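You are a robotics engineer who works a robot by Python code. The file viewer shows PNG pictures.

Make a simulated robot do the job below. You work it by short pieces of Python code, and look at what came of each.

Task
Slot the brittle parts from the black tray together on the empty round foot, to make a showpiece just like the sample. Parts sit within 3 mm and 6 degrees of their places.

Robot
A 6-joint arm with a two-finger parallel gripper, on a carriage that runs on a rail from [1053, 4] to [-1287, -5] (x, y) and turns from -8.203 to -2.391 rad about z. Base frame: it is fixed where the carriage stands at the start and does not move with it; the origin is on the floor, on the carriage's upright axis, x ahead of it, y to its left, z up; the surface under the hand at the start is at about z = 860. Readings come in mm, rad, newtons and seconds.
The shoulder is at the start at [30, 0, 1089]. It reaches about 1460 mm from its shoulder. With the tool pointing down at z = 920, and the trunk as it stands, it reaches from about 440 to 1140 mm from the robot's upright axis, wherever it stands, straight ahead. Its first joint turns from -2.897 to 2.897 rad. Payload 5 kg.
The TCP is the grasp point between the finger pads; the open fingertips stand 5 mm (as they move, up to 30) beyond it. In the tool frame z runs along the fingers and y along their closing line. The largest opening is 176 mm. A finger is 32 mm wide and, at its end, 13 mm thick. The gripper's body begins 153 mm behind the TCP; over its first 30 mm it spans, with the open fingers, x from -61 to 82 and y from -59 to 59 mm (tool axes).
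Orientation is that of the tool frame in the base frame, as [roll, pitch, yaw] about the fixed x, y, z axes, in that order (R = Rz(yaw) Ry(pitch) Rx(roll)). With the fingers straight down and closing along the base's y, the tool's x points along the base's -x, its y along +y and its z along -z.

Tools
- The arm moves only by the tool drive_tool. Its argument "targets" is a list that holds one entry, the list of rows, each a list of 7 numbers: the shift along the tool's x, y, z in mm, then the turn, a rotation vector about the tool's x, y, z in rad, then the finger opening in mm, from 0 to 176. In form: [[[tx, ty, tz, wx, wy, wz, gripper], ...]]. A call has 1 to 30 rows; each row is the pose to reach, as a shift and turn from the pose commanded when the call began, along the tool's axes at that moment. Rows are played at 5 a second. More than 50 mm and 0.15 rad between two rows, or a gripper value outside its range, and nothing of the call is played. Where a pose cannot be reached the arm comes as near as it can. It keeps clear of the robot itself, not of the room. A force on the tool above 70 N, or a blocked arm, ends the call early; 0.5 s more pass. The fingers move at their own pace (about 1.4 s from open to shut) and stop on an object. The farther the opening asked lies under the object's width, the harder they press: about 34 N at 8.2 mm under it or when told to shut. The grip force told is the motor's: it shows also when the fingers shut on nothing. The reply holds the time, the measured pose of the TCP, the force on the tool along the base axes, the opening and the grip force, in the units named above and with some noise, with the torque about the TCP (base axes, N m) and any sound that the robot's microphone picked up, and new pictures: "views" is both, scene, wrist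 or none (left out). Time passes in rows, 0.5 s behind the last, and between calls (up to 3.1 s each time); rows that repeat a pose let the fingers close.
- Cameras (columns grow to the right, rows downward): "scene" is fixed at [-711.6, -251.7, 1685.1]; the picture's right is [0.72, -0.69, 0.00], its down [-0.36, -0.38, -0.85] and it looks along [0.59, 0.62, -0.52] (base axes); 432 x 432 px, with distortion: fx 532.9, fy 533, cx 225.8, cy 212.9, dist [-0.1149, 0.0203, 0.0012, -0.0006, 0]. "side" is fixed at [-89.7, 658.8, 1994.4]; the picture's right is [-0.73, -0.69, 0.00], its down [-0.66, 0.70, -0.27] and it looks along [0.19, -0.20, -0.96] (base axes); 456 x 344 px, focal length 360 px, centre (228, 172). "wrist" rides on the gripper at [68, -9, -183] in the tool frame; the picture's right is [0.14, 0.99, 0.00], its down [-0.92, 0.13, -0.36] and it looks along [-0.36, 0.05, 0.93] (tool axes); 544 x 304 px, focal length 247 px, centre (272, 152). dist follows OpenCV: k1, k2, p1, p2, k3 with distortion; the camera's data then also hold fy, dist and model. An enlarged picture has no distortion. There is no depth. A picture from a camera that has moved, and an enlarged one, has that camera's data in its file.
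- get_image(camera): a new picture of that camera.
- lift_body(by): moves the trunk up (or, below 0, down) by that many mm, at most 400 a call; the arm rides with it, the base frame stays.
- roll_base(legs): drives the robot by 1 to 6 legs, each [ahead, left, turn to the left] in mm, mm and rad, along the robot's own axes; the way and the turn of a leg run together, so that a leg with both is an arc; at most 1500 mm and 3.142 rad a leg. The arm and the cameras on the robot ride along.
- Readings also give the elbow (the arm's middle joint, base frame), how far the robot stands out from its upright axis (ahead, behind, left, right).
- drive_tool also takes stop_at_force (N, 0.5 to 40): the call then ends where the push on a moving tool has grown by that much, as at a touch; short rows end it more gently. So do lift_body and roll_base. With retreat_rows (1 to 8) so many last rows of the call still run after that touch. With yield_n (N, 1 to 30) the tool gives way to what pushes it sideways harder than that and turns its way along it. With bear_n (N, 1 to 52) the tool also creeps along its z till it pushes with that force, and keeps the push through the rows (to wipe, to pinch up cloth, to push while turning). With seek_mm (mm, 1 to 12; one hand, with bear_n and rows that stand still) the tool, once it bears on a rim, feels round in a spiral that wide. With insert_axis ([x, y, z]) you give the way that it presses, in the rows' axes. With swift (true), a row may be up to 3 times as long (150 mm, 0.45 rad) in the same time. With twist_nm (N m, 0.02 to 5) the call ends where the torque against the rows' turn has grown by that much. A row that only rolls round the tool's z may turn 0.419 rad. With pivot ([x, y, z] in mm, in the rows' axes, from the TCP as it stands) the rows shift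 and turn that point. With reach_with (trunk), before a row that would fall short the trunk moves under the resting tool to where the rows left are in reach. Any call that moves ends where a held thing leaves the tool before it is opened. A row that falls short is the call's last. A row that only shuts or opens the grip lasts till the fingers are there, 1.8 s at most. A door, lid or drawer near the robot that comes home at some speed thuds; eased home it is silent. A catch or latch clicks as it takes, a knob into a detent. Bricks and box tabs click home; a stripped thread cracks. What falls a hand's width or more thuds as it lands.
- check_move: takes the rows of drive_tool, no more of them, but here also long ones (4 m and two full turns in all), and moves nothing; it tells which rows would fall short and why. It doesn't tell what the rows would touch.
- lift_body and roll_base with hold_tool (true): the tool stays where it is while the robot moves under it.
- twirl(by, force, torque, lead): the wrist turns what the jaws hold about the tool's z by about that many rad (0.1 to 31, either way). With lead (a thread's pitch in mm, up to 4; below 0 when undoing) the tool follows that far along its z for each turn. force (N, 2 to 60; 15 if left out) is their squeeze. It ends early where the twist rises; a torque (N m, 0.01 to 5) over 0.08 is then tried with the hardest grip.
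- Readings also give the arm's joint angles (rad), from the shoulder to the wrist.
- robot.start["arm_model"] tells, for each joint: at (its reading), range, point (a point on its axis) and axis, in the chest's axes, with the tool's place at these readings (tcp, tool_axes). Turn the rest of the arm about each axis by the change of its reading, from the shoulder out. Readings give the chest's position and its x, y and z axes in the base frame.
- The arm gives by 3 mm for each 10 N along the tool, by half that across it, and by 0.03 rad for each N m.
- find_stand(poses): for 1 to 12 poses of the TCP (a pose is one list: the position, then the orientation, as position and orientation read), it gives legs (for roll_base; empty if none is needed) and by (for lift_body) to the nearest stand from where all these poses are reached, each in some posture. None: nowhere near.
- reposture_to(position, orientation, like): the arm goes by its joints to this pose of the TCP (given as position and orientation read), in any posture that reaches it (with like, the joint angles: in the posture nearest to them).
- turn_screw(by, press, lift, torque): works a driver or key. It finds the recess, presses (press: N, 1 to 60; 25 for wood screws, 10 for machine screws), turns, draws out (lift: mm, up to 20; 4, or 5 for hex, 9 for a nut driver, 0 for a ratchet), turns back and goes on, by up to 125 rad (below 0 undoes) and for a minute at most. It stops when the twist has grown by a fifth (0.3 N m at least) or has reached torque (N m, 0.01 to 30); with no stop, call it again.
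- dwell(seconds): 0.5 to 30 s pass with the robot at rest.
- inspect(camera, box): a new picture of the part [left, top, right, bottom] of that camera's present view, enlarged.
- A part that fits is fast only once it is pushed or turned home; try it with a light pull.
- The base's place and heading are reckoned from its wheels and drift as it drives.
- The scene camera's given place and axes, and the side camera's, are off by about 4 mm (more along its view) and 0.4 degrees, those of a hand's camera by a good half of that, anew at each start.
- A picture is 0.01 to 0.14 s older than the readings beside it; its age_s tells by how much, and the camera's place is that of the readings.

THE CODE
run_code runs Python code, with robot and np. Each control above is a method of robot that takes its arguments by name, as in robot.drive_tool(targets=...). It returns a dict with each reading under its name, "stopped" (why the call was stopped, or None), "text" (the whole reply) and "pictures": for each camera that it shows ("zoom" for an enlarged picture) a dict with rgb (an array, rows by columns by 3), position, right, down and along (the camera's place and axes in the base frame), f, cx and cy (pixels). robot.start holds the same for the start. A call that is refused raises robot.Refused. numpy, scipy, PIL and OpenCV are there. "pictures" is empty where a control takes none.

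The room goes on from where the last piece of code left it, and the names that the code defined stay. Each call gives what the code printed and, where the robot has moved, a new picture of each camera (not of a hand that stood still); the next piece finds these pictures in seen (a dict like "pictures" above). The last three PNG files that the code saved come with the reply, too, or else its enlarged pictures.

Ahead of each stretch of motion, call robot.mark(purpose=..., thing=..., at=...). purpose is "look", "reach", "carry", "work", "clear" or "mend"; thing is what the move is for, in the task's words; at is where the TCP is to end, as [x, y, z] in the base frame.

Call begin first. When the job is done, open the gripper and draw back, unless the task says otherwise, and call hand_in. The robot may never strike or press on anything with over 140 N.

Request:
begin()

```text
The code runs in /workdir/runs/start0.
clock: 0.0
position: [620.2, 513.5, 1200.9]
orientation: [-3.141, -0.001, 3.141]
force: [-0.1, 0.3, 0.0]
ft_torque: [0.02, 0.02, 0.0]
finger_gap: 176.1
grasp_force: 0.1
joint angles: [-0.716, 0.454, 0.0, 1.466, 0.0, 1.222, 0.716]
elbow: [276.1, 215.7, 1653.5]
trunk travel left (down, up): [-56.0, 294.0]
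robot x, y, heading: [-4.3, -3.2, 0.0]
stands out: [1283.0, 1518.0, 634.0, 247.0]
chest position: [-0.1, 0.9, 1089.0]
chest axes: [[1.0, 0.0, 0.0], [0.0, 1.0, 0.0], [0.0, 0.0, 1.0]]
at 0 s; pictures: scene, wrist, side
```

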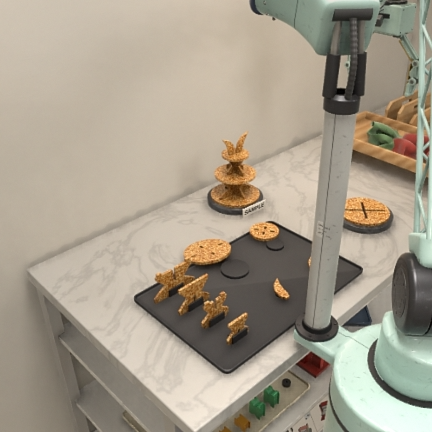

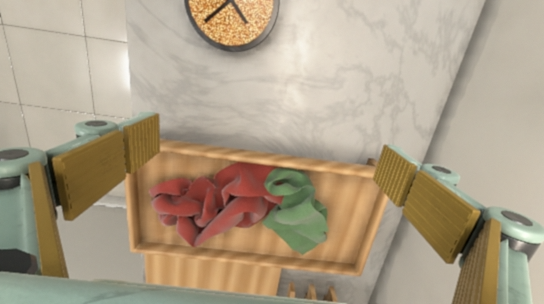

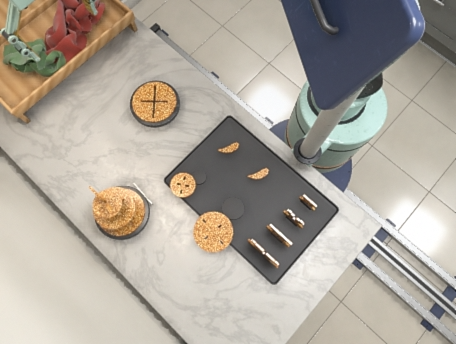

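```python
from PIL import Image
print(robot.start['text'])
print(robot.start['arm_model'])
def save(p,name):
    Image.fromarray(p['rgb']).save(name)
def zoom(cam,box,name):
    r=robot.inspect(camera=cam,box=box)
    p=r['pictures']['zoom']; save(p,name); return p
z1=zoom('scene',[190,120,290,220],'z1.png')
print({k:v for k,v in z1.items() if k!='rgb'}, z1['rgb'].shape)
z2=zoom('scene',[145,240,265,360],'z2.png')
z3=zoom('side',[155,105,345,295],'z3.png')
print(z3['rgb'].shape)
```

```text
clock: 0.0
position: [620.2, 513.5, 1200.9]
orientation: [-3.141, -0.001, 3.141]
force: [-0.1, 0.3, 0.0]
ft_torque: [0.02, 0.02, 0.0]
finger_gap: 176.1
grasp_force: 0.1
joint angles: [-0.716, 0.454, 0.0, 1.466, 0.0, 1.222, 0.716]
elbow: [276.1, 215.7, 1653.5]
trunk travel left (down, up): [-56.0, 294.0]
robot x, y, heading: [-4.3, -3.2, 0.0]
stands out: [1283.0, 1518.0, 634.0, 247.0]
chest position: [-0.1, 0.9, 1089.0]
chest axes: [[1.0, 0.0, 0.0], [0.0, 1.0, 0.0], [0.0, 0.0, 1.0]]
{'at': [-0.71576, 0.45431, 0.0, 1.46625, 0.0, 1.22103, 0.71576], 'range': [[-2.86234, 2.86234], [-1.46608, 2.05949], [0.0, 0.0], [0.03491, 2.56563], [-2.86234, 2.86234], [-2.00713, 2.00713], [-3.00197, 3.00197]], 'point': [[30.0, 0.0, -178.0], [30.0, 0.0, 0.0], [94.5, 56.1, 175.1], [275.6, 213.6, 564.0], [393.9, 316.5, 554.7], [620.7, 513.7, 445.1], [620.7, 513.7, 375.1]], 'axis': [[0.0, 0.0, -1.0], [-0.6562, 0.7546, 0.0], [0.0, 0.0, 0.0], [-0.6562, 0.7546, 0.0], [0.7089, 0.6165, -0.3427], [-0.6562, 0.7545, 0.0], [0.0001, 0.0, -1.0]], 'slides': [False, False, False, False, False, False, False], 'tcp': [620.7, 513.7, 112.1], 'tool_axes': [[-1.0, 0.0, -0.0001], [0.0, 1.0, 0.0], [0.0001, 0.0, -1.0]]}
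{'position': array([-711.6, -251.7, 1685.1]), 'right': array([ 0.7229, -0.691 ,  0.    ]), 'down': array([-0.3606, -0.3773, -0.853 ]), 'along': array([ 0.5894,  0.6166, -0.5219]), 'f': 2289.1, 'cx': 154.4, 'cy': 401.2, 'age_s': 0.043} (432, 432, 3)
(344, 456, 3)
at 0 s; pictures: z1.png, z2.png, z3.png
```

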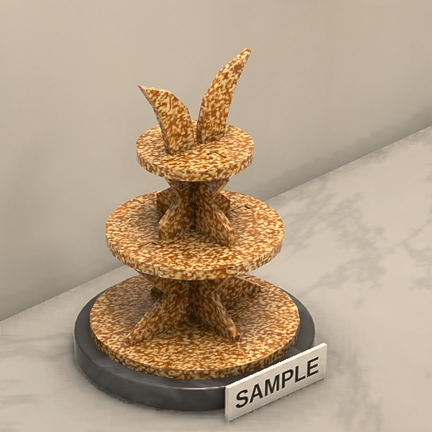

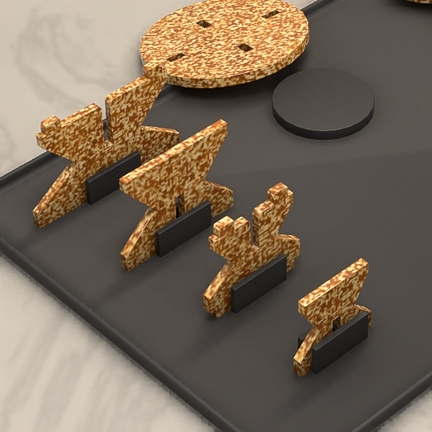

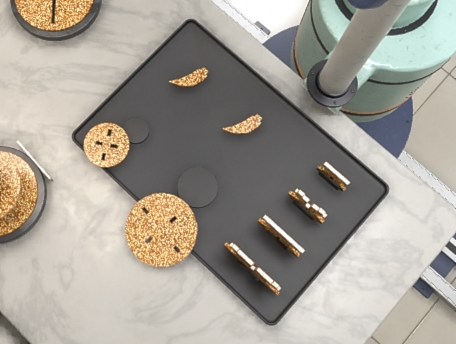

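```python
def zoom(cam,box,name=None,scale=2):
    r=robot.inspect(camera=cam,box=box)
    p=r['pictures']['zoom']
    if name:
        im=Image.fromarray(p['rgb']); im=im.resize((im.width*scale,im.height*scale),Image.BICUBIC); im.save(name)
    return p
s_A=zoom('scene',[147,252,217,322],'a.png')
s_B=zoom('scene',[192,282,262,352],'b.png')
s_S=zoom('scene',[200,127,272,199],'c.png')
```

```text
at 0 s; pictures: a.png, b.png, c.png
```

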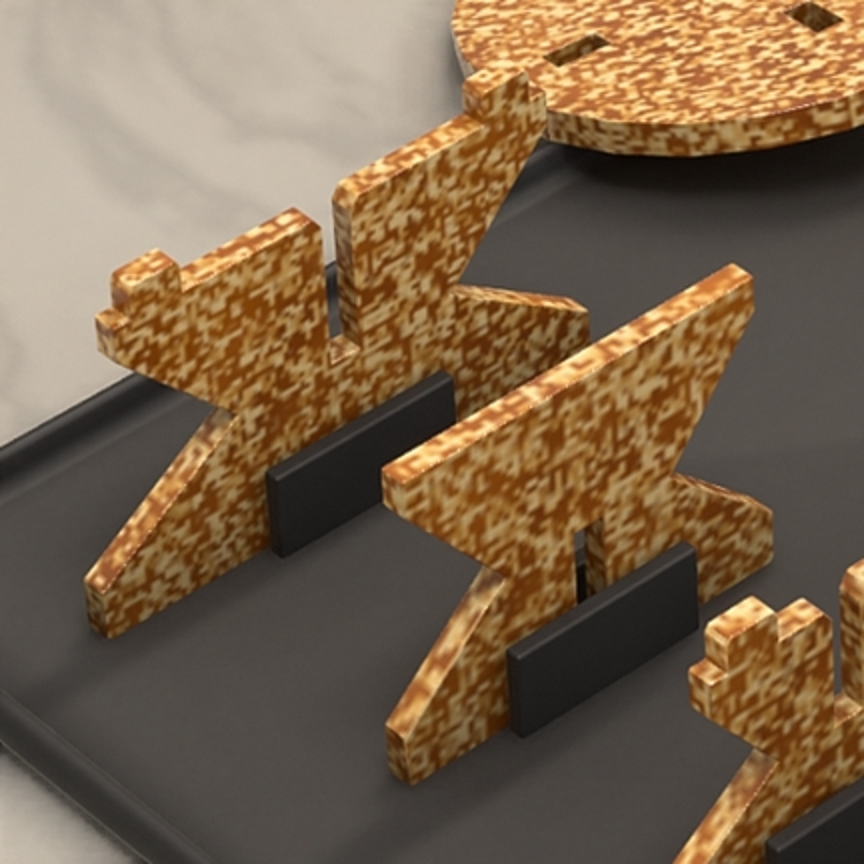

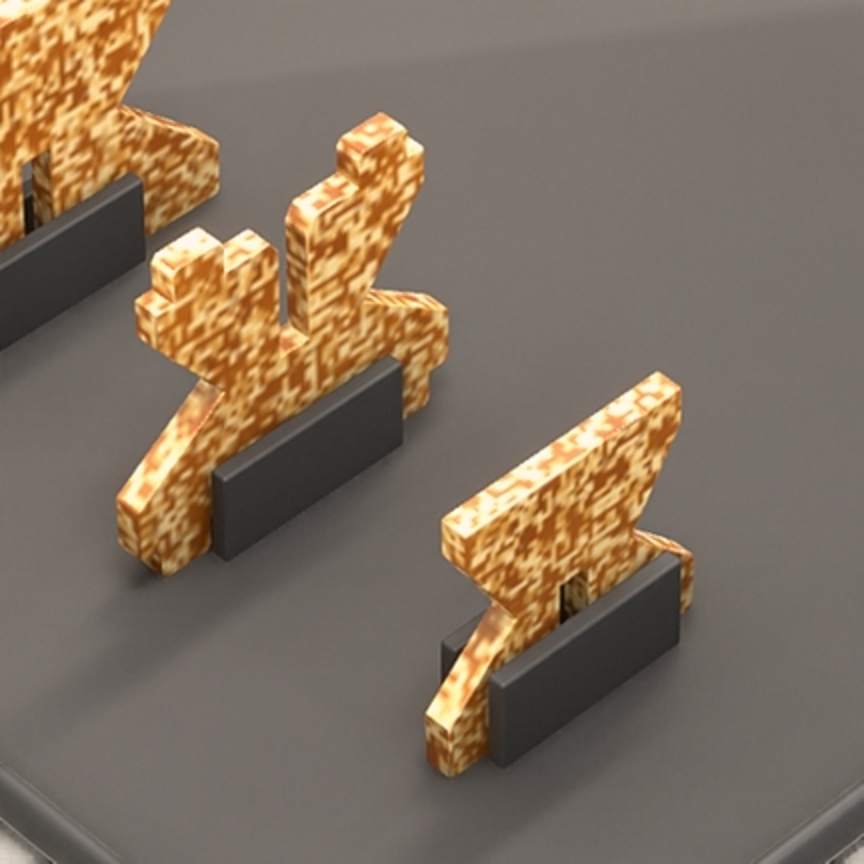

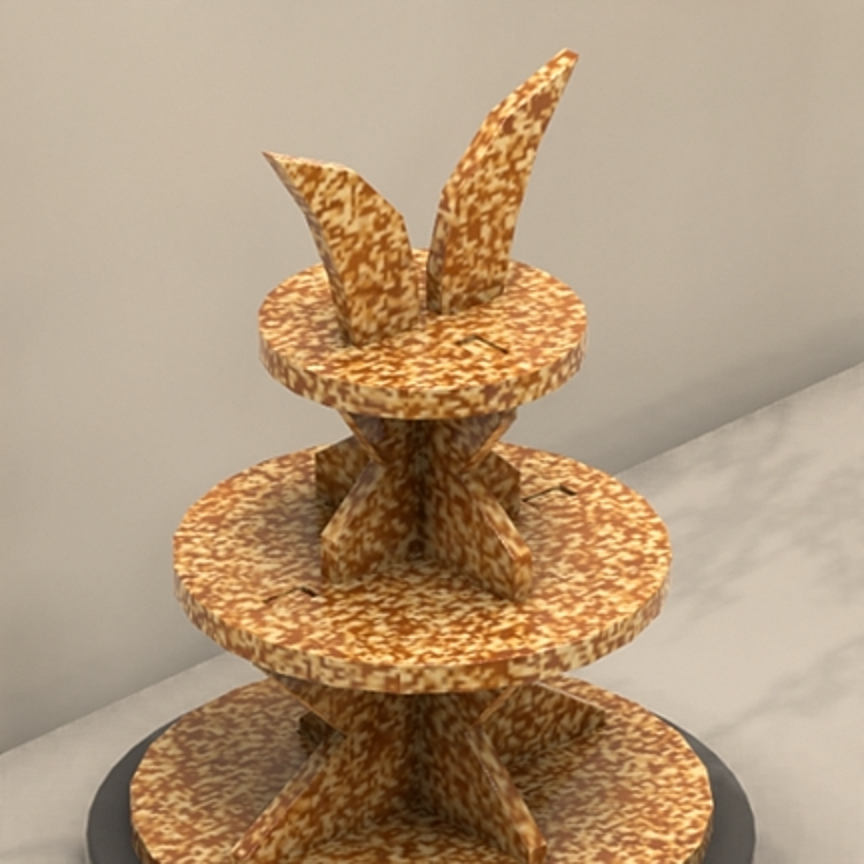

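```python
d_big=zoom('side',[178,198,258,258],'a.png')
d_small=zoom('side',[152,156,228,213],'b.png')
d_foot=zoom('side',[115,74,195,134],'c.png')
```

```text
at 0 s; pictures: a.png, b.png, c.png
```

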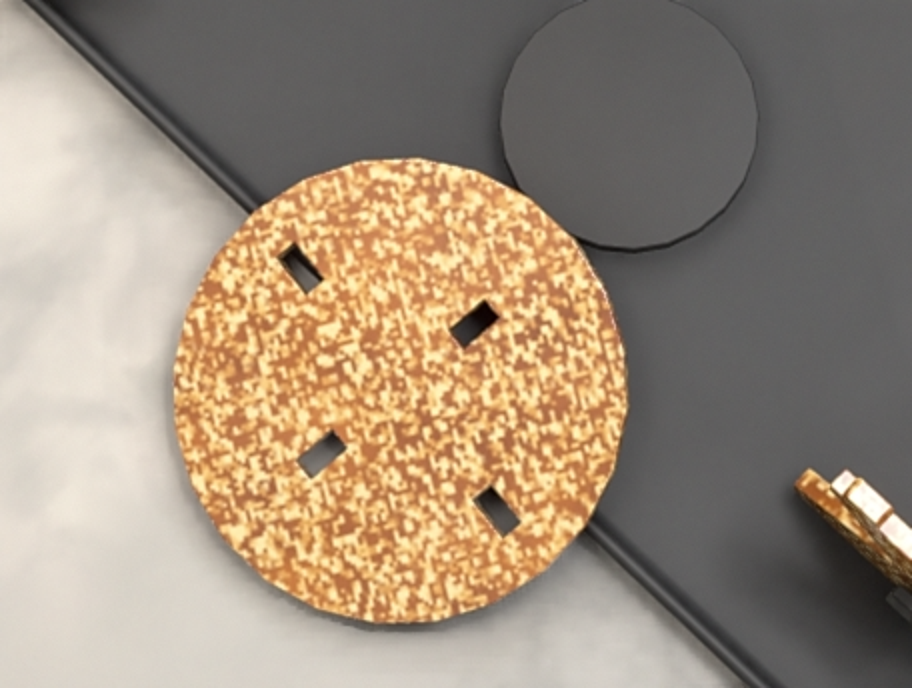

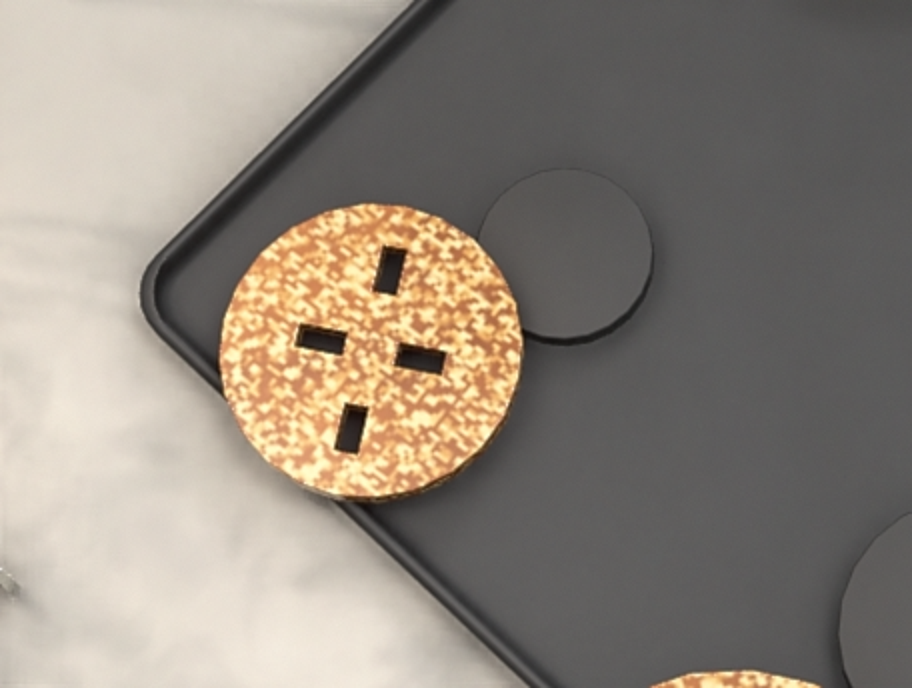

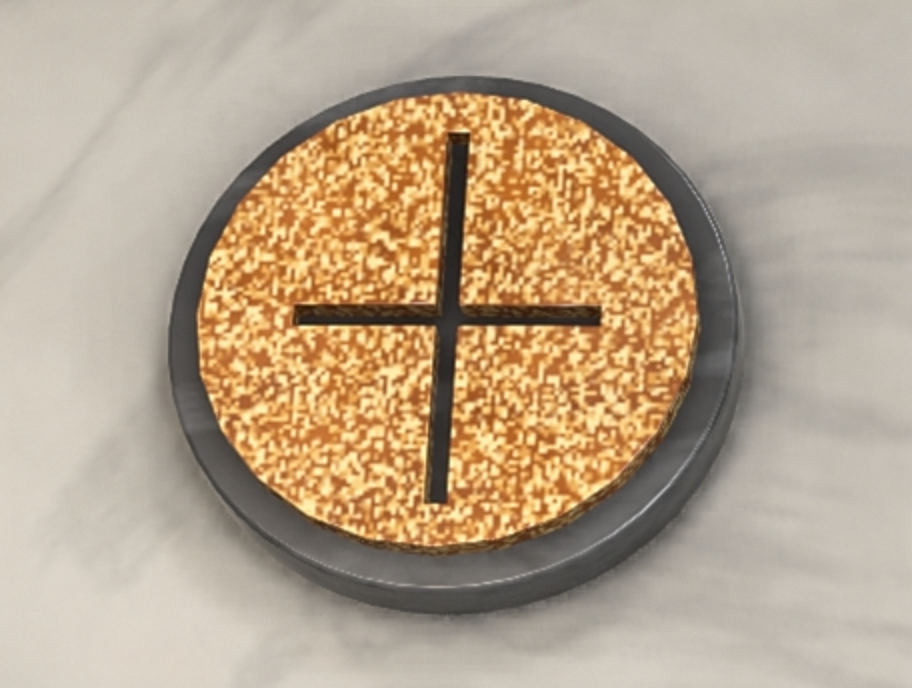

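```python
d_samp=zoom('side',[78,178,162,241],'a.png')
d_pl=zoom('side',[230,188,340,271],'b.png')
d_cr=zoom('side',[207,132,283,189],'c.png')
```

```text
at 0 s; pictures: a.png, b.png, c.png
```

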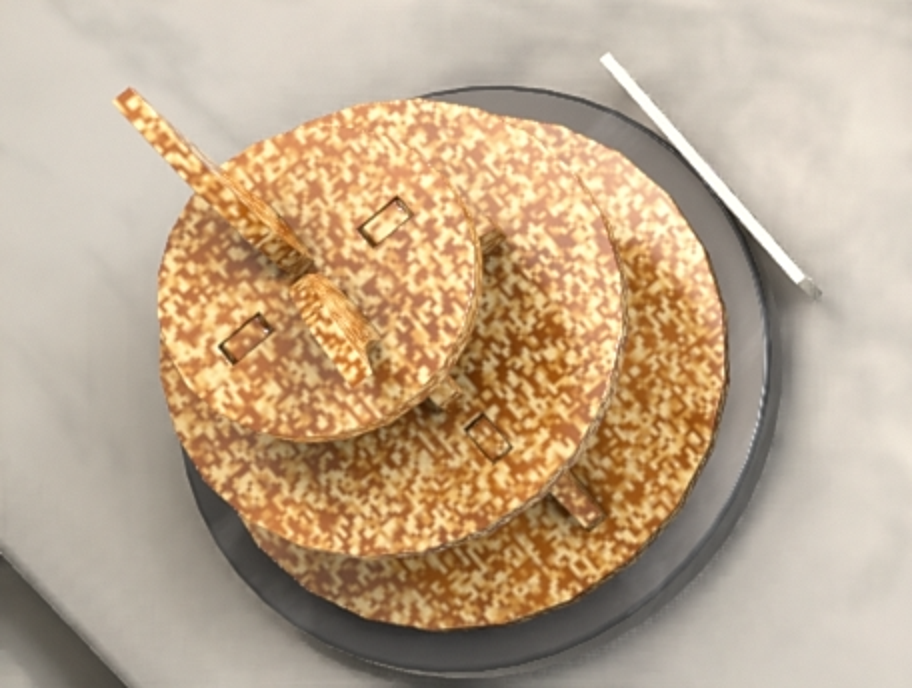

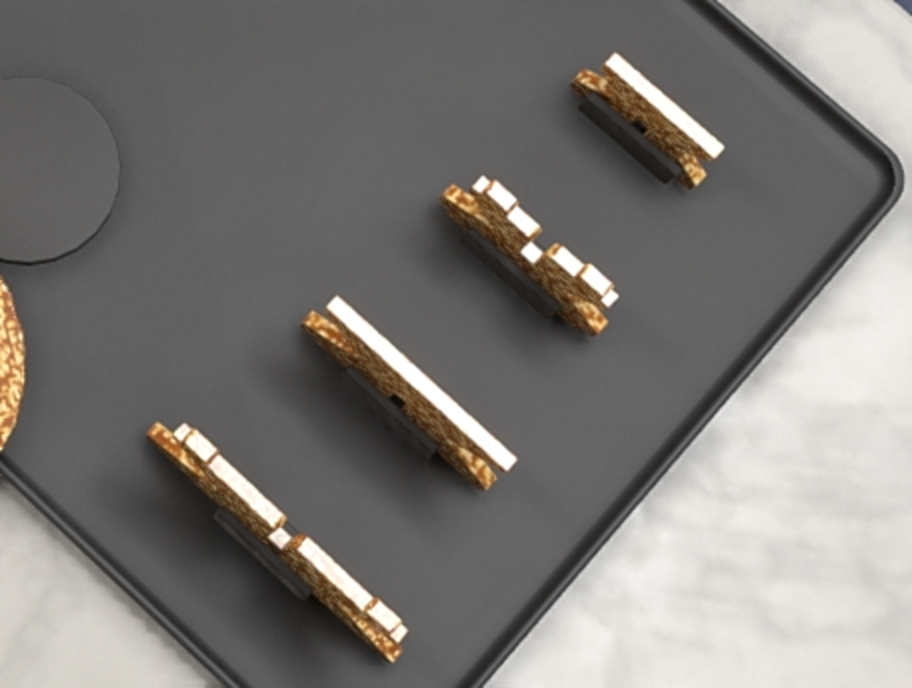

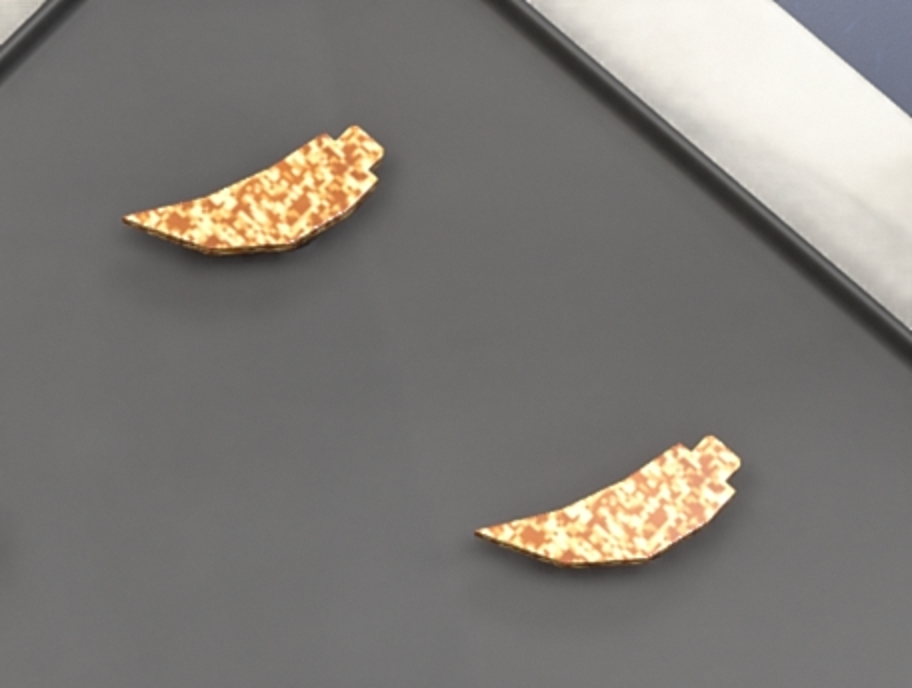

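```python
s_cr=zoom('scene',[255,245,327,317],'a.png')
s_disc=zoom('scene',[178,215,258,295],'b.png')
s_disc2=zoom('scene',[232,200,304,272],'c.png')
```

```text
at 0 s; pictures: a.png, b.png, c.png
```

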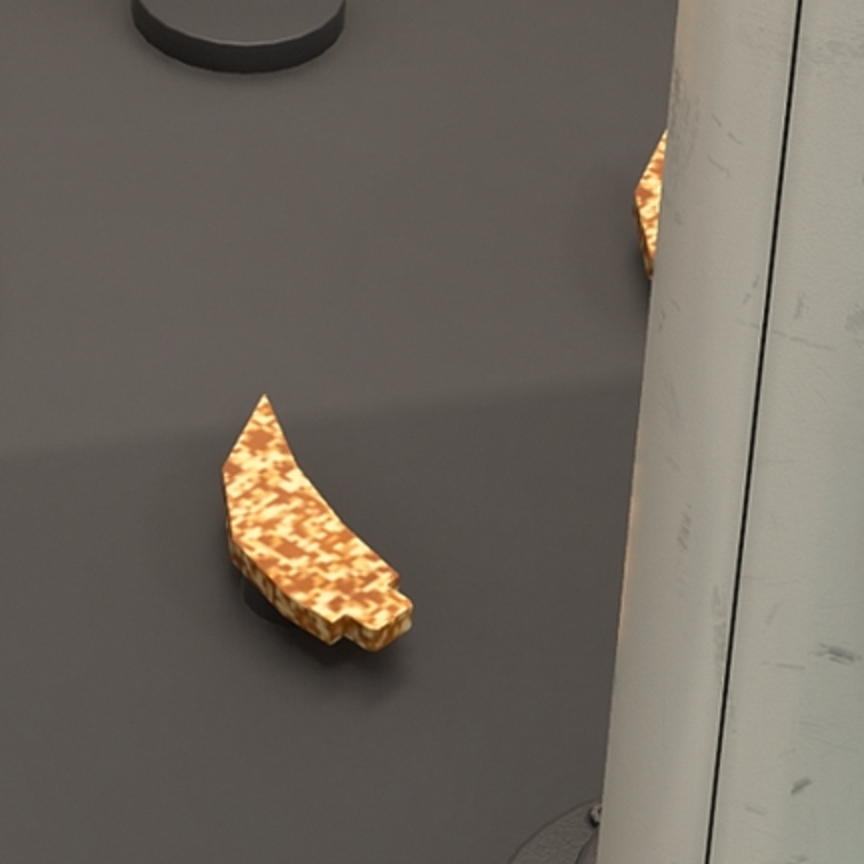

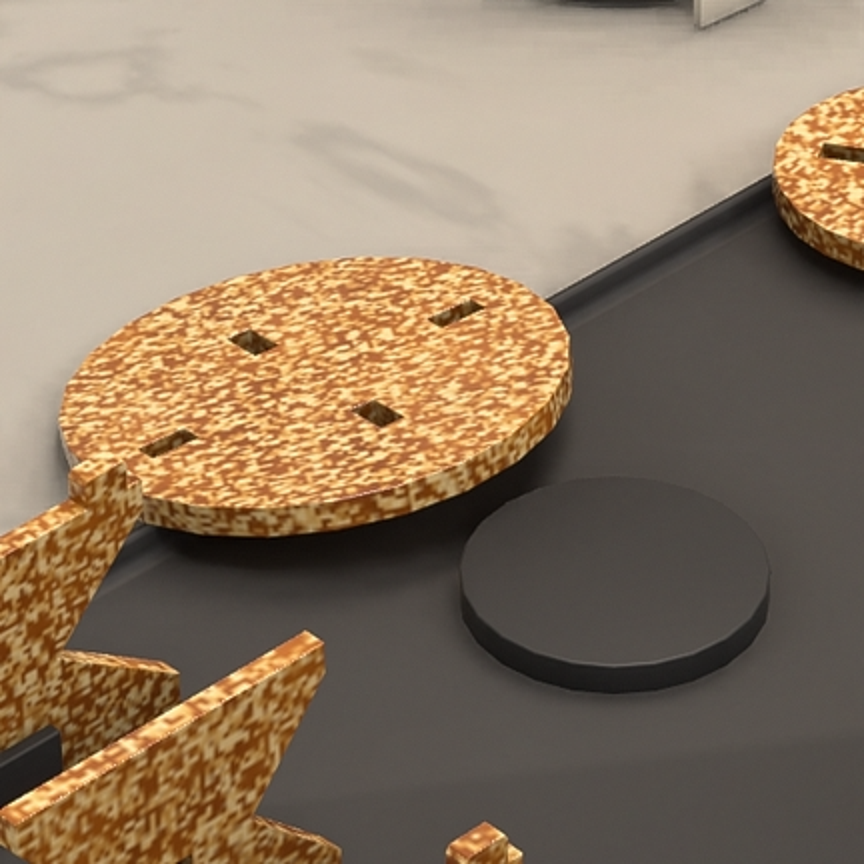

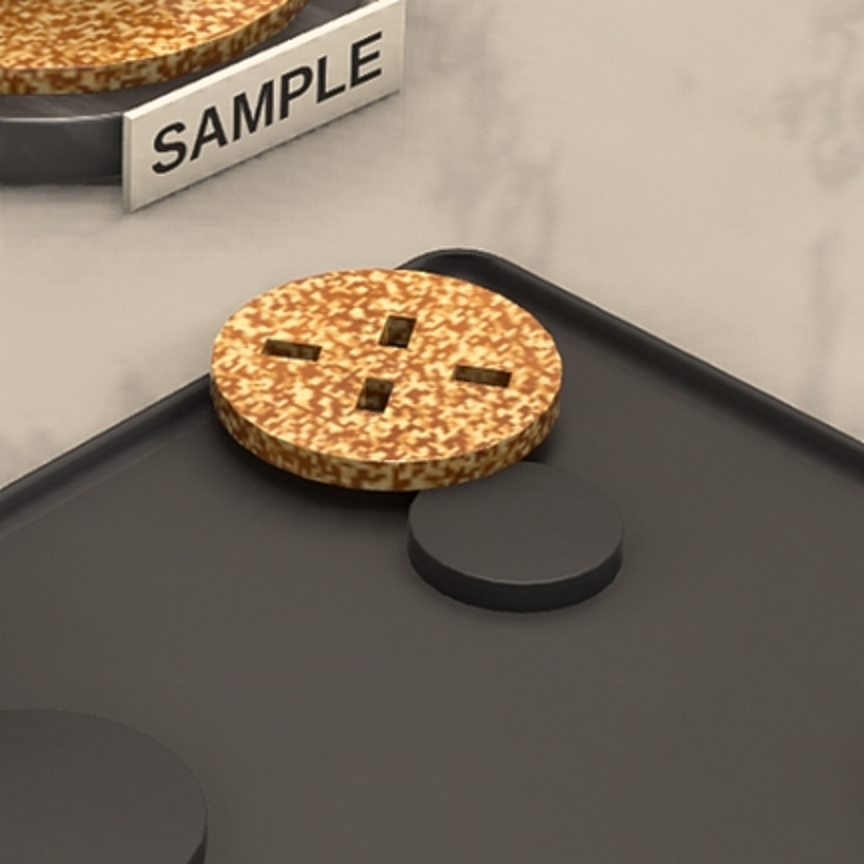

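```python
s_foot=zoom('scene',[332,178,404,250],'a.png')
s_S2=zoom('scene',[200,155,272,227],'b.png')
s_all=zoom('scene',[0,0,432,432],'c.png')
```

```text
at 0 s; pictures: a.png, b.png, c.png
```

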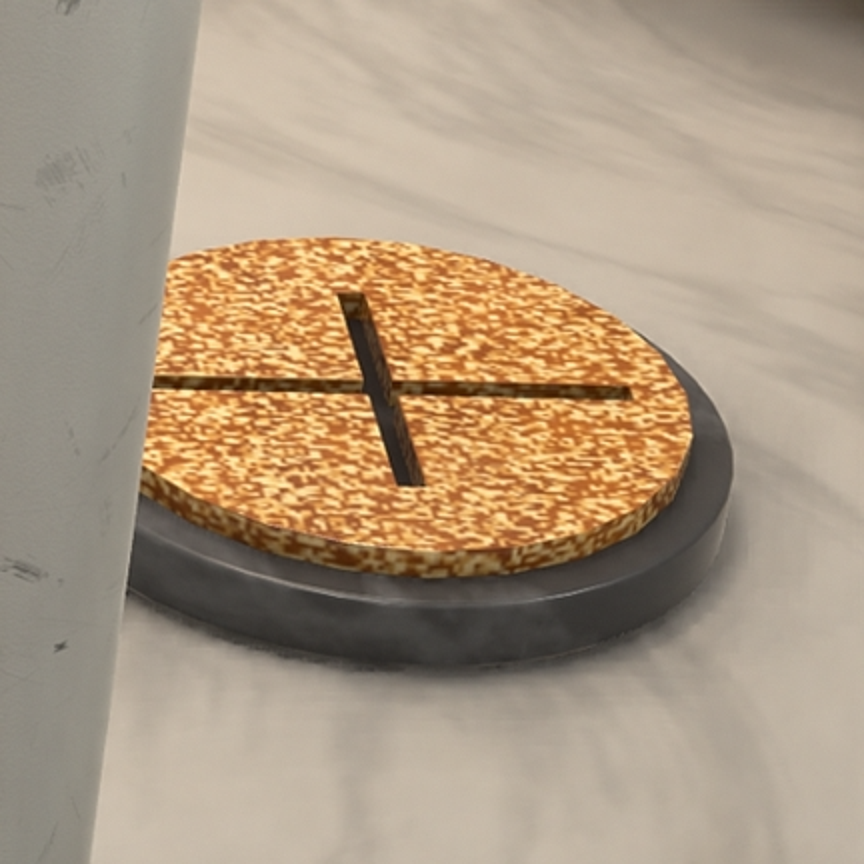

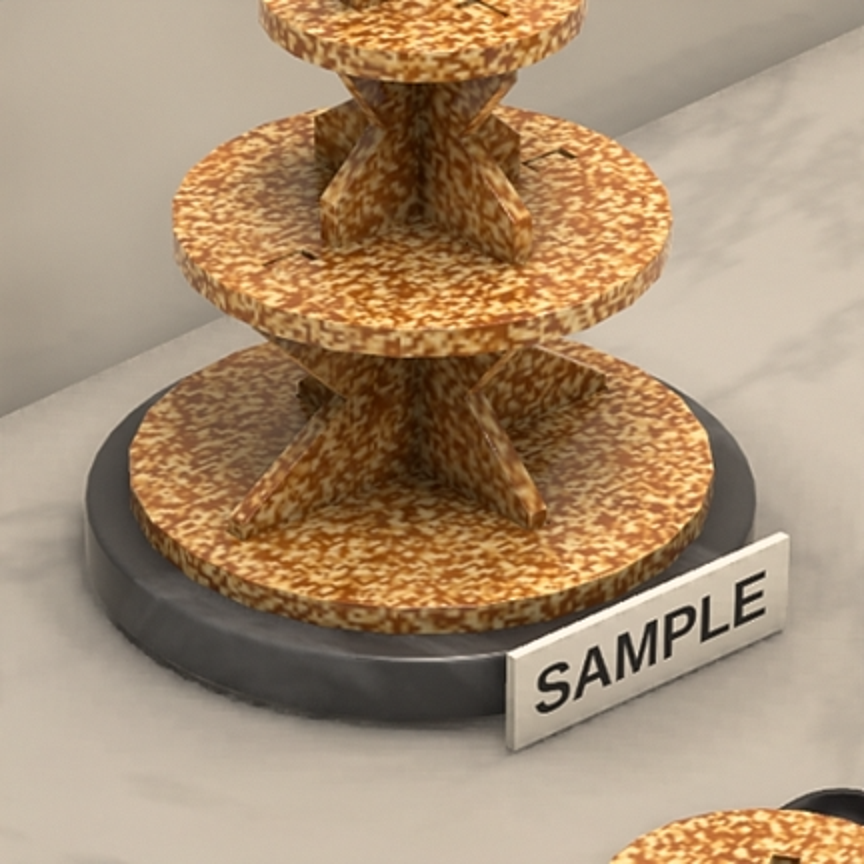

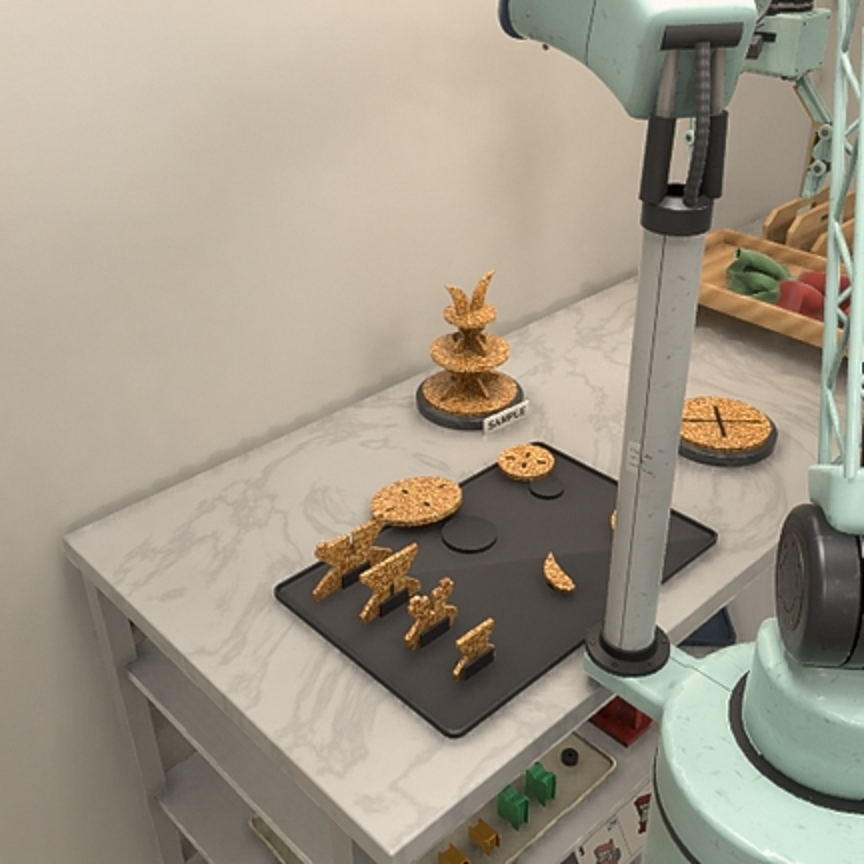

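```python
np.set_printoptions(precision=2,suppress=True,linewidth=160)
def ray(p,uv,s=2):
    u,v=uv[0]/s,uv[1]/s
    d=np.array(p['along'])+(u-p['cx'])/p['f']*np.array(p['right'])+(v-p['cy'])/p['f']*np.array(p['down'])
    return np.array(p['position'],float), d/np.linalg.norm(d)
def proj(p,X,s=2):
    d=np.asarray(X,float)-np.array(p['position'])
    z=d@np.array(p['along'])
    return np.stack([(p['cx']+p['f']*(d@np.array(p['right']))/z)*s,(p['cy']+p['f']*(d@np.array(p['down']))/z)*s],-1)
def tri(*rs):
    A=np.zeros((3,3));b=np.zeros(3)
    for o,d in rs:
        M=np.eye(3)-np.outer(d,d);A+=M;b+=M@o
    X=np.linalg.solve(A,b)
    e=[np.linalg.norm(np.cross(X-o,d)) for o,d in rs]
    return X,sum(e)
def onz(p,uv,z,s=2):
    o,d=ray(p,uv,s); return o+d*(z-o[2])/d[2]
def T(name,p1,u1,p2,u2):
    X,e=tri(ray(p1,u1),ray(p2,u2)); print(name,X,round(e,2)); return X
T('foot c',s_foot,(380,387),d_foot,(447,316))
T('foot short far',s_foot,(351,293),d_foot,(293,315))
T('foot short near',s_foot,(412,485),d_foot,(601,316))
T('foot long right',s_foot,(631,393),d_foot,(459,132))
T('big h1',s_disc,(457,312),d_big,(301,267))
T('big h2',s_disc,(168,443),d_big,(497,511))
T('big h3',s_disc,(253,342),d_big,(322,454))
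T('big h4',s_disc,(378,413),d_big,(474,323))
T('sm h1',s_disc2,(482,376),d_small,(390,270))
T('sm h2',s_disc2,(292,350),d_small,(351,429))
T('sm h3',s_disc2,(398,332),d_small,(321,340))
T('sm h4',s_disc2,(375,395),d_small,(421,360))
T('cr tip',s_cr,(265,395),d_cr,(475,531))
T('cr tab',s_cr,(400,616),d_cr,(727,447))
T('B1 top +x',s_A,(742,271),d_pl,(332,301))
T('B1 top -x',s_A,(392,475),d_pl,(512,466))
T('B2 top +x',s_B,(671,381),d_pl,(610,58))
T('B2 top -x',s_B,(453,527),d_pl,(719,154))
T('samp tipR',s_S,(570,52),d_samp,(122,95))
T('samp top hole',s_S,(483,347),d_samp,(386,222))
T('samp mid hole',s_S,(290,600),d_samp,(488,437))
T('ped big',s_disc,(615,570),d_big,(630,122))
T('ped small',s_disc2,(516,522),d_small,(565,253))
```

```text
foot c [479.58 419.82 892.55] 6.2
foot short far [512.97 450.86 892.66] 6.47
foot short near [446.36 388.59 892.68] 6.03
foot long right [521.29 375.48 892.64] 6.43
big h1 [ 73.63 592.51 883.61] 2.56
big h2 [ -9.93 603.13 880.78] 1.87
big h3 [ 35.13 624.24 877.31] 2.41
big h4 [ 28.65 571.6  886.68] 2.09
sm h1 [216.19 537.96 883.91] 3.81
sm h2 [192.83 575.49 883.86] 3.77
sm h3 [215.95 563.92 883.77] 4.05
sm h4 [192.79 549.6  883.87] 3.94
cr tip [ 77.53 395.74 879.91] 2.63
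cr tab [ 44.37 331.87 880.38] 3.21
B1 top +x [-80.79 470.17 936.11] 0.9
B1 top -x [-164.57  469.98  935.78] 0.79
B2 top +x [-95.47 330.   919.25] 1.24
B2 top -x [-147.51  330.15  919.2 ] 0.92
samp tipR [ 326.24  745.44 1082.39] 4.09
samp top hole [ 278.43  726.53 1025.91] 4.33
samp mid hole [238.72 751.47 962.54] 3.1
ped big [ 37.36 500.89 874.37] 3.06
ped small [187.73 501.5  875.38] 3.64
at 0 s; pictures: none, as the robot has not moved
```

```python
import cv2
def zavg(cam,box,n=4):
    ps=[robot.inspect(camera=cam,box=box)['pictures']['zoom'] for _ in range(n)]
    p=dict(ps[-1]); p['rgb']=np.mean([q['rgb'].astype(np.float32) for q in ps],0); p['cam']=cam
    for k in ['position','right','down','along']:
        p[k]=np.mean([np.array(q[k],float) for q in ps],0)
    return p
def show(p,name,s=2,crop=None,lines=(),pts=(),grid=0):
    im=np.clip(p['rgb'],0,255).astype(np.uint8)
    im=cv2.resize(im,None,fx=s,fy=s,interpolation=cv2.INTER_CUBIC)
    for L in lines:
        uv=proj(p,L,s)-0.5
        cv2.polylines(im,[np.round(uv*16).astype(np.int32)],False,(0,255,255),1,cv2.LINE_AA,4)
    for X in pts:
        uv=proj(p,X,s)-0.5
        cv2.circle(im,tuple(np.round(uv*16).astype(int)),40,(0,0,255),1,cv2.LINE_AA,4)
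    if crop is not None: im=im[crop[1]:crop[3],crop[0]:crop[2]]
    Image.fromarray(im).save(name)
c1z=zavg('side',[240,160,278,189]); show(c1z,'a.png')
c2z=zavg('side',[210,134,248,163]); show(c2z,'b.png')
sz=zavg('scene',[215,128,255,168]); show(sz,'c.png')
print(c1z['f'],c1z['cx'],c1z['cy'])
```

```text
4273.7 -139.7 142.3
at 0 s; pictures: a.png, b.png, c.png
```

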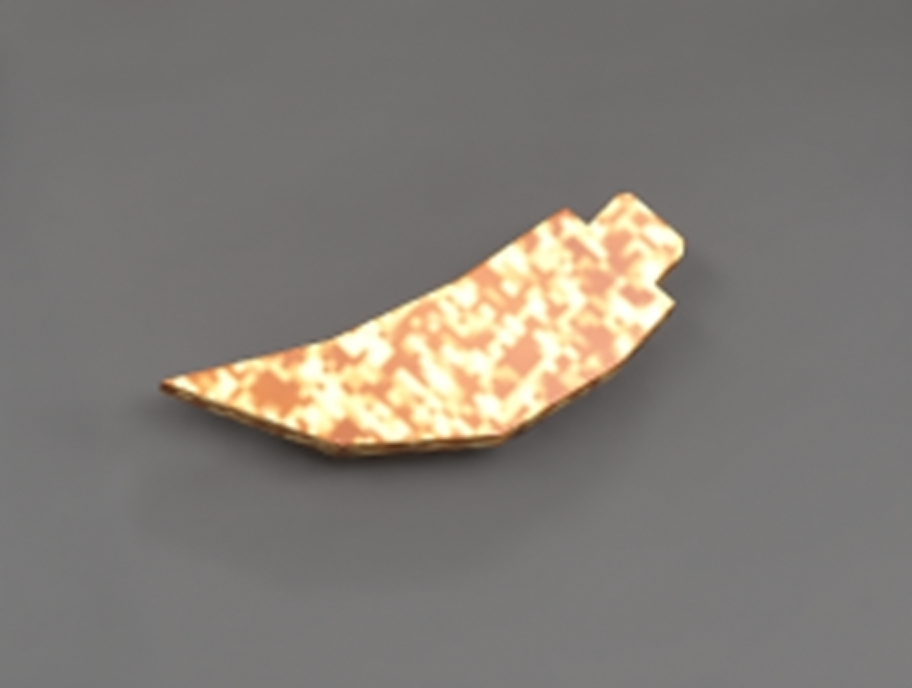

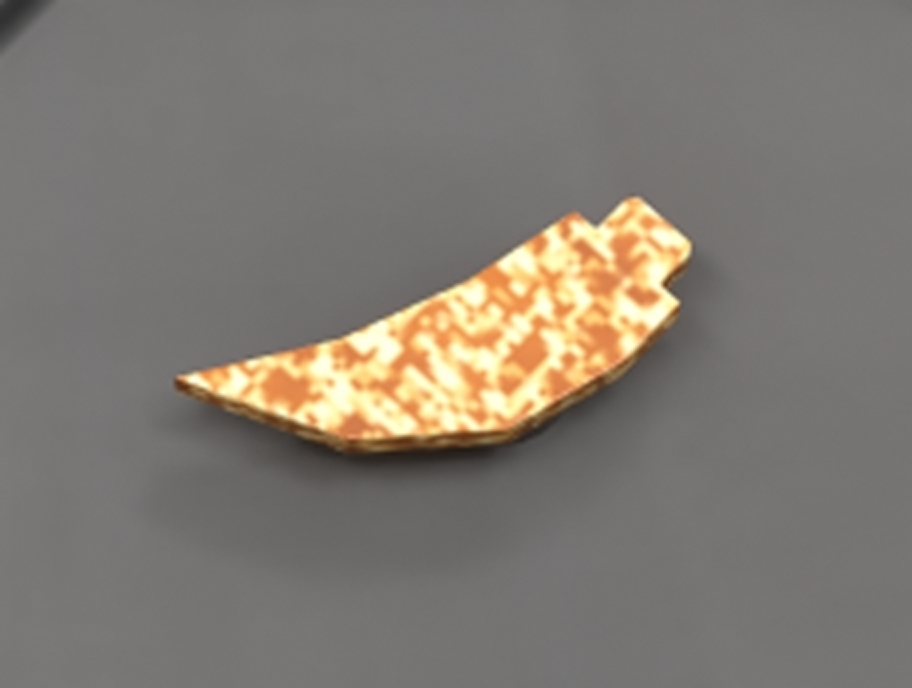

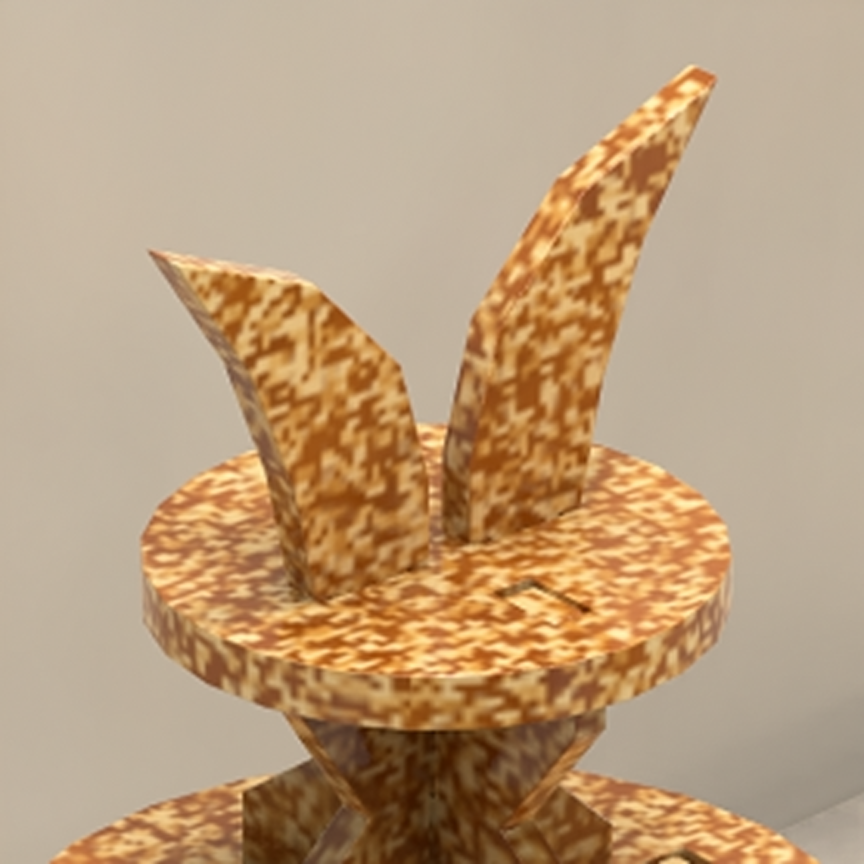

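```python
c1px=[(158,382),(332,446),(502,434),(615,367),(676,302),(655,282),(685,251),(684,240),(631,192),(619,193),(589,225),(568,206),(463,277),(326,341)]
P=np.array([onz(c1z,u,880) for u in c1px])
o=(P[4]+P[11])/2; ex=P[11]-P[4]; print('base w',np.linalg.norm(ex)); ex/=np.linalg.norm(ex); ey=np.cross([0,0,1],ex)
print(o,ex,ey)
print(np.c_[(P-o)@ex,(P-o)@ey])
c2px=[(172,376),(342,440),(510,429),(621,364),(681,302),(661,283),(691,252),(690,242),(639,196),(628,197),(597,228),(576,210),(472,277),(337,338)]
P=np.array([onz(c2z,u,880.8) for u in c2px])
o=(P[4]+P[11])/2; ex=P[11]-P[4]; print('base w',np.linalg.norm(ex)); ex/=np.linalg.norm(ex); ey=np.cross([0,0,1],ex)
print(o,ex,ey)
print(np.c_[(P-o)@ex,(P-o)@ey])
def ony(p,uv,y,s=2):
    o,d=ray(p,uv,s); return o+d*(y-o[1])/d[1]
print('A1')
for u in [(106,639),(104,595),(236,418),(114,358),(113,327),(130,316),(128,284),(178,260),(181,290),(312,222),(322,226),(330,367),(359,351),(352,205),(358,196),(484,128),(481,96),(528,76),(531,104),(545,97),(547,130),(457,297),(588,311),(589,343)]: print(u,ony(s_A,u,536.8))
print('B1')
for u in [(409,785),(405,741),(504,578),(403,515),(401,483),(752,280),(753,312),(676,481),(772,516),(774,558),(575,531),(603,518),(524,738),(521,655),(695,548)]: print(u,ony(s_A,u,466.8))
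print('A2')
for u in [(168,576),(160,545),(139,556),(135,511),(222,395),(156,348),(153,315),(174,303),(171,271),(222,246),(225,274),(268,245),(277,251),(281,358),(310,341),(305,228),(312,217),(358,188),(356,157),(405,130),(407,158),(424,148),(424,182),(366,304),(447,312),(448,358),(429,372),(429,400)]: print(u,ony(s_B,u,396.8))
print('B2')
for u in [(448,778),(446,730),(516,617),(463,569),(462,536),(682,389),(682,421),(636,537),(692,559),(692,605),(559,587),(587,570)]: print(u,ony(s_B,u,326.8))
```

```text
base w 19.685334930777646
[ 43.25 340.46 880.  ] [ 1. -0.  0.] [ 0.  1. -0.]
[[33.4  56.62]
 [10.32 47.02]
 [-5.17 29.98]
 [-9.96 12.5 ]
 [-9.84  0.  ]
 [-5.9  -0.14]
 [-5.93 -6.21]
 [-4.79 -7.28]
 [ 4.96 -7.38]
 [ 6.05 -6.15]
 [ 5.97  0.04]
 [ 9.84 -0.  ]
 [13.44 17.28]
 [20.82 36.73]]
base w 19.806885879307092
[173.15 341.68 880.8 ] [1.   0.01 0.  ] [-0.01  1.    0.  ]
[[ 33.98  55.96]
 [ 10.48  46.71]
 [ -5.3   29.74]
 [-10.02  12.33]
 [ -9.9   -0.  ]
 [ -5.99  -0.16]
 [ -5.93  -6.35]
 [ -4.83  -7.34]
 [  4.93  -7.49]
 [  5.94  -6.34]
 [  5.97  -0.04]
 [  9.9   -0.  ]
 [ 13.69  17.07]
 [ 21.19  36.36]]
A1
(106, 639) [-182.72  536.8   866.37]
(104, 595) [-182.28  536.8   876.89]
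(236, 418) [-149.21  536.8   900.6 ]
(114, 358) [-175.43  536.8   929.53]
(113, 327) [-175.06  536.8   936.55]
(130, 316) [-171.13  536.8   936.94]
(128, 284) [-170.97  536.8   944.27]
(178, 260) [-159.52  536.8   943.63]
(181, 290) [-159.38  536.8   936.58]
(312, 222) [-128.54  536.8   935.92]
(322, 226) [-126.29  536.8   933.77]
(330, 367) [-126.57  536.8   900.23]
(359, 351) [-119.48  536.8   900.17]
(352, 205) [-118.99  536.8   934.85]
(358, 196) [-117.46  536.8   936.16]
(484, 128) [-86.52 536.8  936.1 ]
(481, 96) [-86.87 536.8  943.86]
(528, 76) [-75.19 536.8  942.63]
(531, 104) [-74.76 536.8  935.76]
(545, 97) [-71.23 536.8  935.62]
(547, 130) [-71.08 536.8  927.64]
(457, 297) [-95.16 536.8  899.97]
(588, 311) [-62.6  536.8  878.73]
(589, 343) [-62.66 536.8  870.72]
B1
(409, 785) [-166.82  466.8   866.08]
(405, 741) [-167.13  466.8   876.93]
(504, 578) [-142.42  466.8   900.85]
(403, 515) [-164.57  466.8   928.6 ]
(401, 483) [-164.6   466.8   935.95]
(752, 280) [-80.74 466.8  935.98]
(753, 312) [-80.66 466.8  928.44]
(676, 481) [-100.64  466.8   899.54]
(772, 516) [-77.   466.8  877.34]
(774, 558) [-76.71 466.8  866.8 ]
(575, 531) [-125.32  466.8   901.93]
(603, 518) [-118.55  466.8   901.08]
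(524, 738) [-139.54  466.8   860.46]
(521, 655) [-139.32  466.8   880.56]
(695, 548) [-96.46 466.8  880.9 ]
A2
(168, 576) [-152.99  396.8   865.6 ]
(160, 545) [-154.66  396.8   874.16]
(139, 556) [-159.63  396.8   874.79]
(135, 511) [-160.24  396.8   885.89]
(222, 395) [-139.26  396.8   899.83]
(156, 348) [-154.33  396.8   920.13]
(153, 315) [-154.8   396.8   927.97]
(174, 303) [-149.93  396.8   927.73]
(171, 271) [-150.42  396.8   935.31]
(222, 246) [-138.54  396.8   933.82]
(225, 274) [-137.98  396.8   927.09]
(268, 245) [-127.76  396.8   927.58]
(277, 251) [-125.65  396.8   924.94]
(281, 358) [-125.07  396.8   899.67]
(310, 341) [-118.02  396.8   899.31]
(305, 228) [-118.91  396.8   926.19]
(312, 217) [-117.21  396.8   927.71]
(358, 188) [-106.05  396.8   927.78]
(356, 157) [-106.49  396.8   935.16]
(405, 130) [-94.51 396.8  934.39]
(407, 158) [-94.02 396.8  927.65]
(424, 148) [-89.81 396.8  927.5 ]
(424, 182) [-89.81 396.8  919.6 ]
(366, 304) [-104.25  396.8   899.59]
(447, 312) [-83.95 396.8  885.27]
(448, 358) [-83.65 396.8  873.95]
(429, 372) [-88.49 396.8  873.56]
(429, 400) [-88.48 396.8  866.73]
B2
(448, 778) [-151.09  326.8   865.87]
(446, 730) [-151.61  326.8   877.58]
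(516, 617) [-135.02  326.8   892.71]
(463, 569) [-147.75  326.8   912.24]
(462, 536) [-148.02  326.8   919.9 ]
(682, 389) [-95.18 326.8  919.5 ]
(682, 421) [-94.95 326.8  912.01]
(636, 537) [-105.78  326.8   892.02]
(692, 559) [-91.36 326.8  877.34]
(692, 605) [-91.   326.8  866.09]
(559, 587) [-124.65  326.8   892.78]
(587, 570) [-117.83  326.8   892.22]
at 0 s; pictures: none, as the robot has not moved
```

```python
w0=zavg('wrist',[0,0,544,304]); show(w0,'a.png')
sd0=zavg('side',[0,0,456,344]); show(sd0,'b.png')
sc0=zavg('scene',[252,0,432,180]); show(sc0,'c.png')
print({k:v for k,v in w0.items() if k!='rgb'})
print([k for k in robot.start.keys()])
r=robot.get_image(camera='wrist'); print(r.keys()); print(r['text'])
```

```text
{'position': array([ 554.3,  505.4, 1383.7]), 'right': array([-0.14,  0.99,  0.  ]), 'down': array([0.92, 0.13, 0.36]), 'along': array([ 0.36,  0.05, -0.93]), 'f': 247.2, 'cx': 272.0, 'cy': 152.0, 'age_s': 0.033, 'cam': 'wrist'}
['stopped', 'text', 'clock', 'position', 'orientation', 'force', 'ft_torque', 'finger_gap', 'grasp_force', 'joint angles', 'elbow', 'trunk travel left (down, up)', 'robot x, y, heading', 'stands out', 'chest position', 'chest axes', 'pictures', 'arm_model']
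dict_keys(['stopped', 'text', 'taken', 'pictures'])
taken
at 0 s; pictures: a.png, b.png, c.png
```

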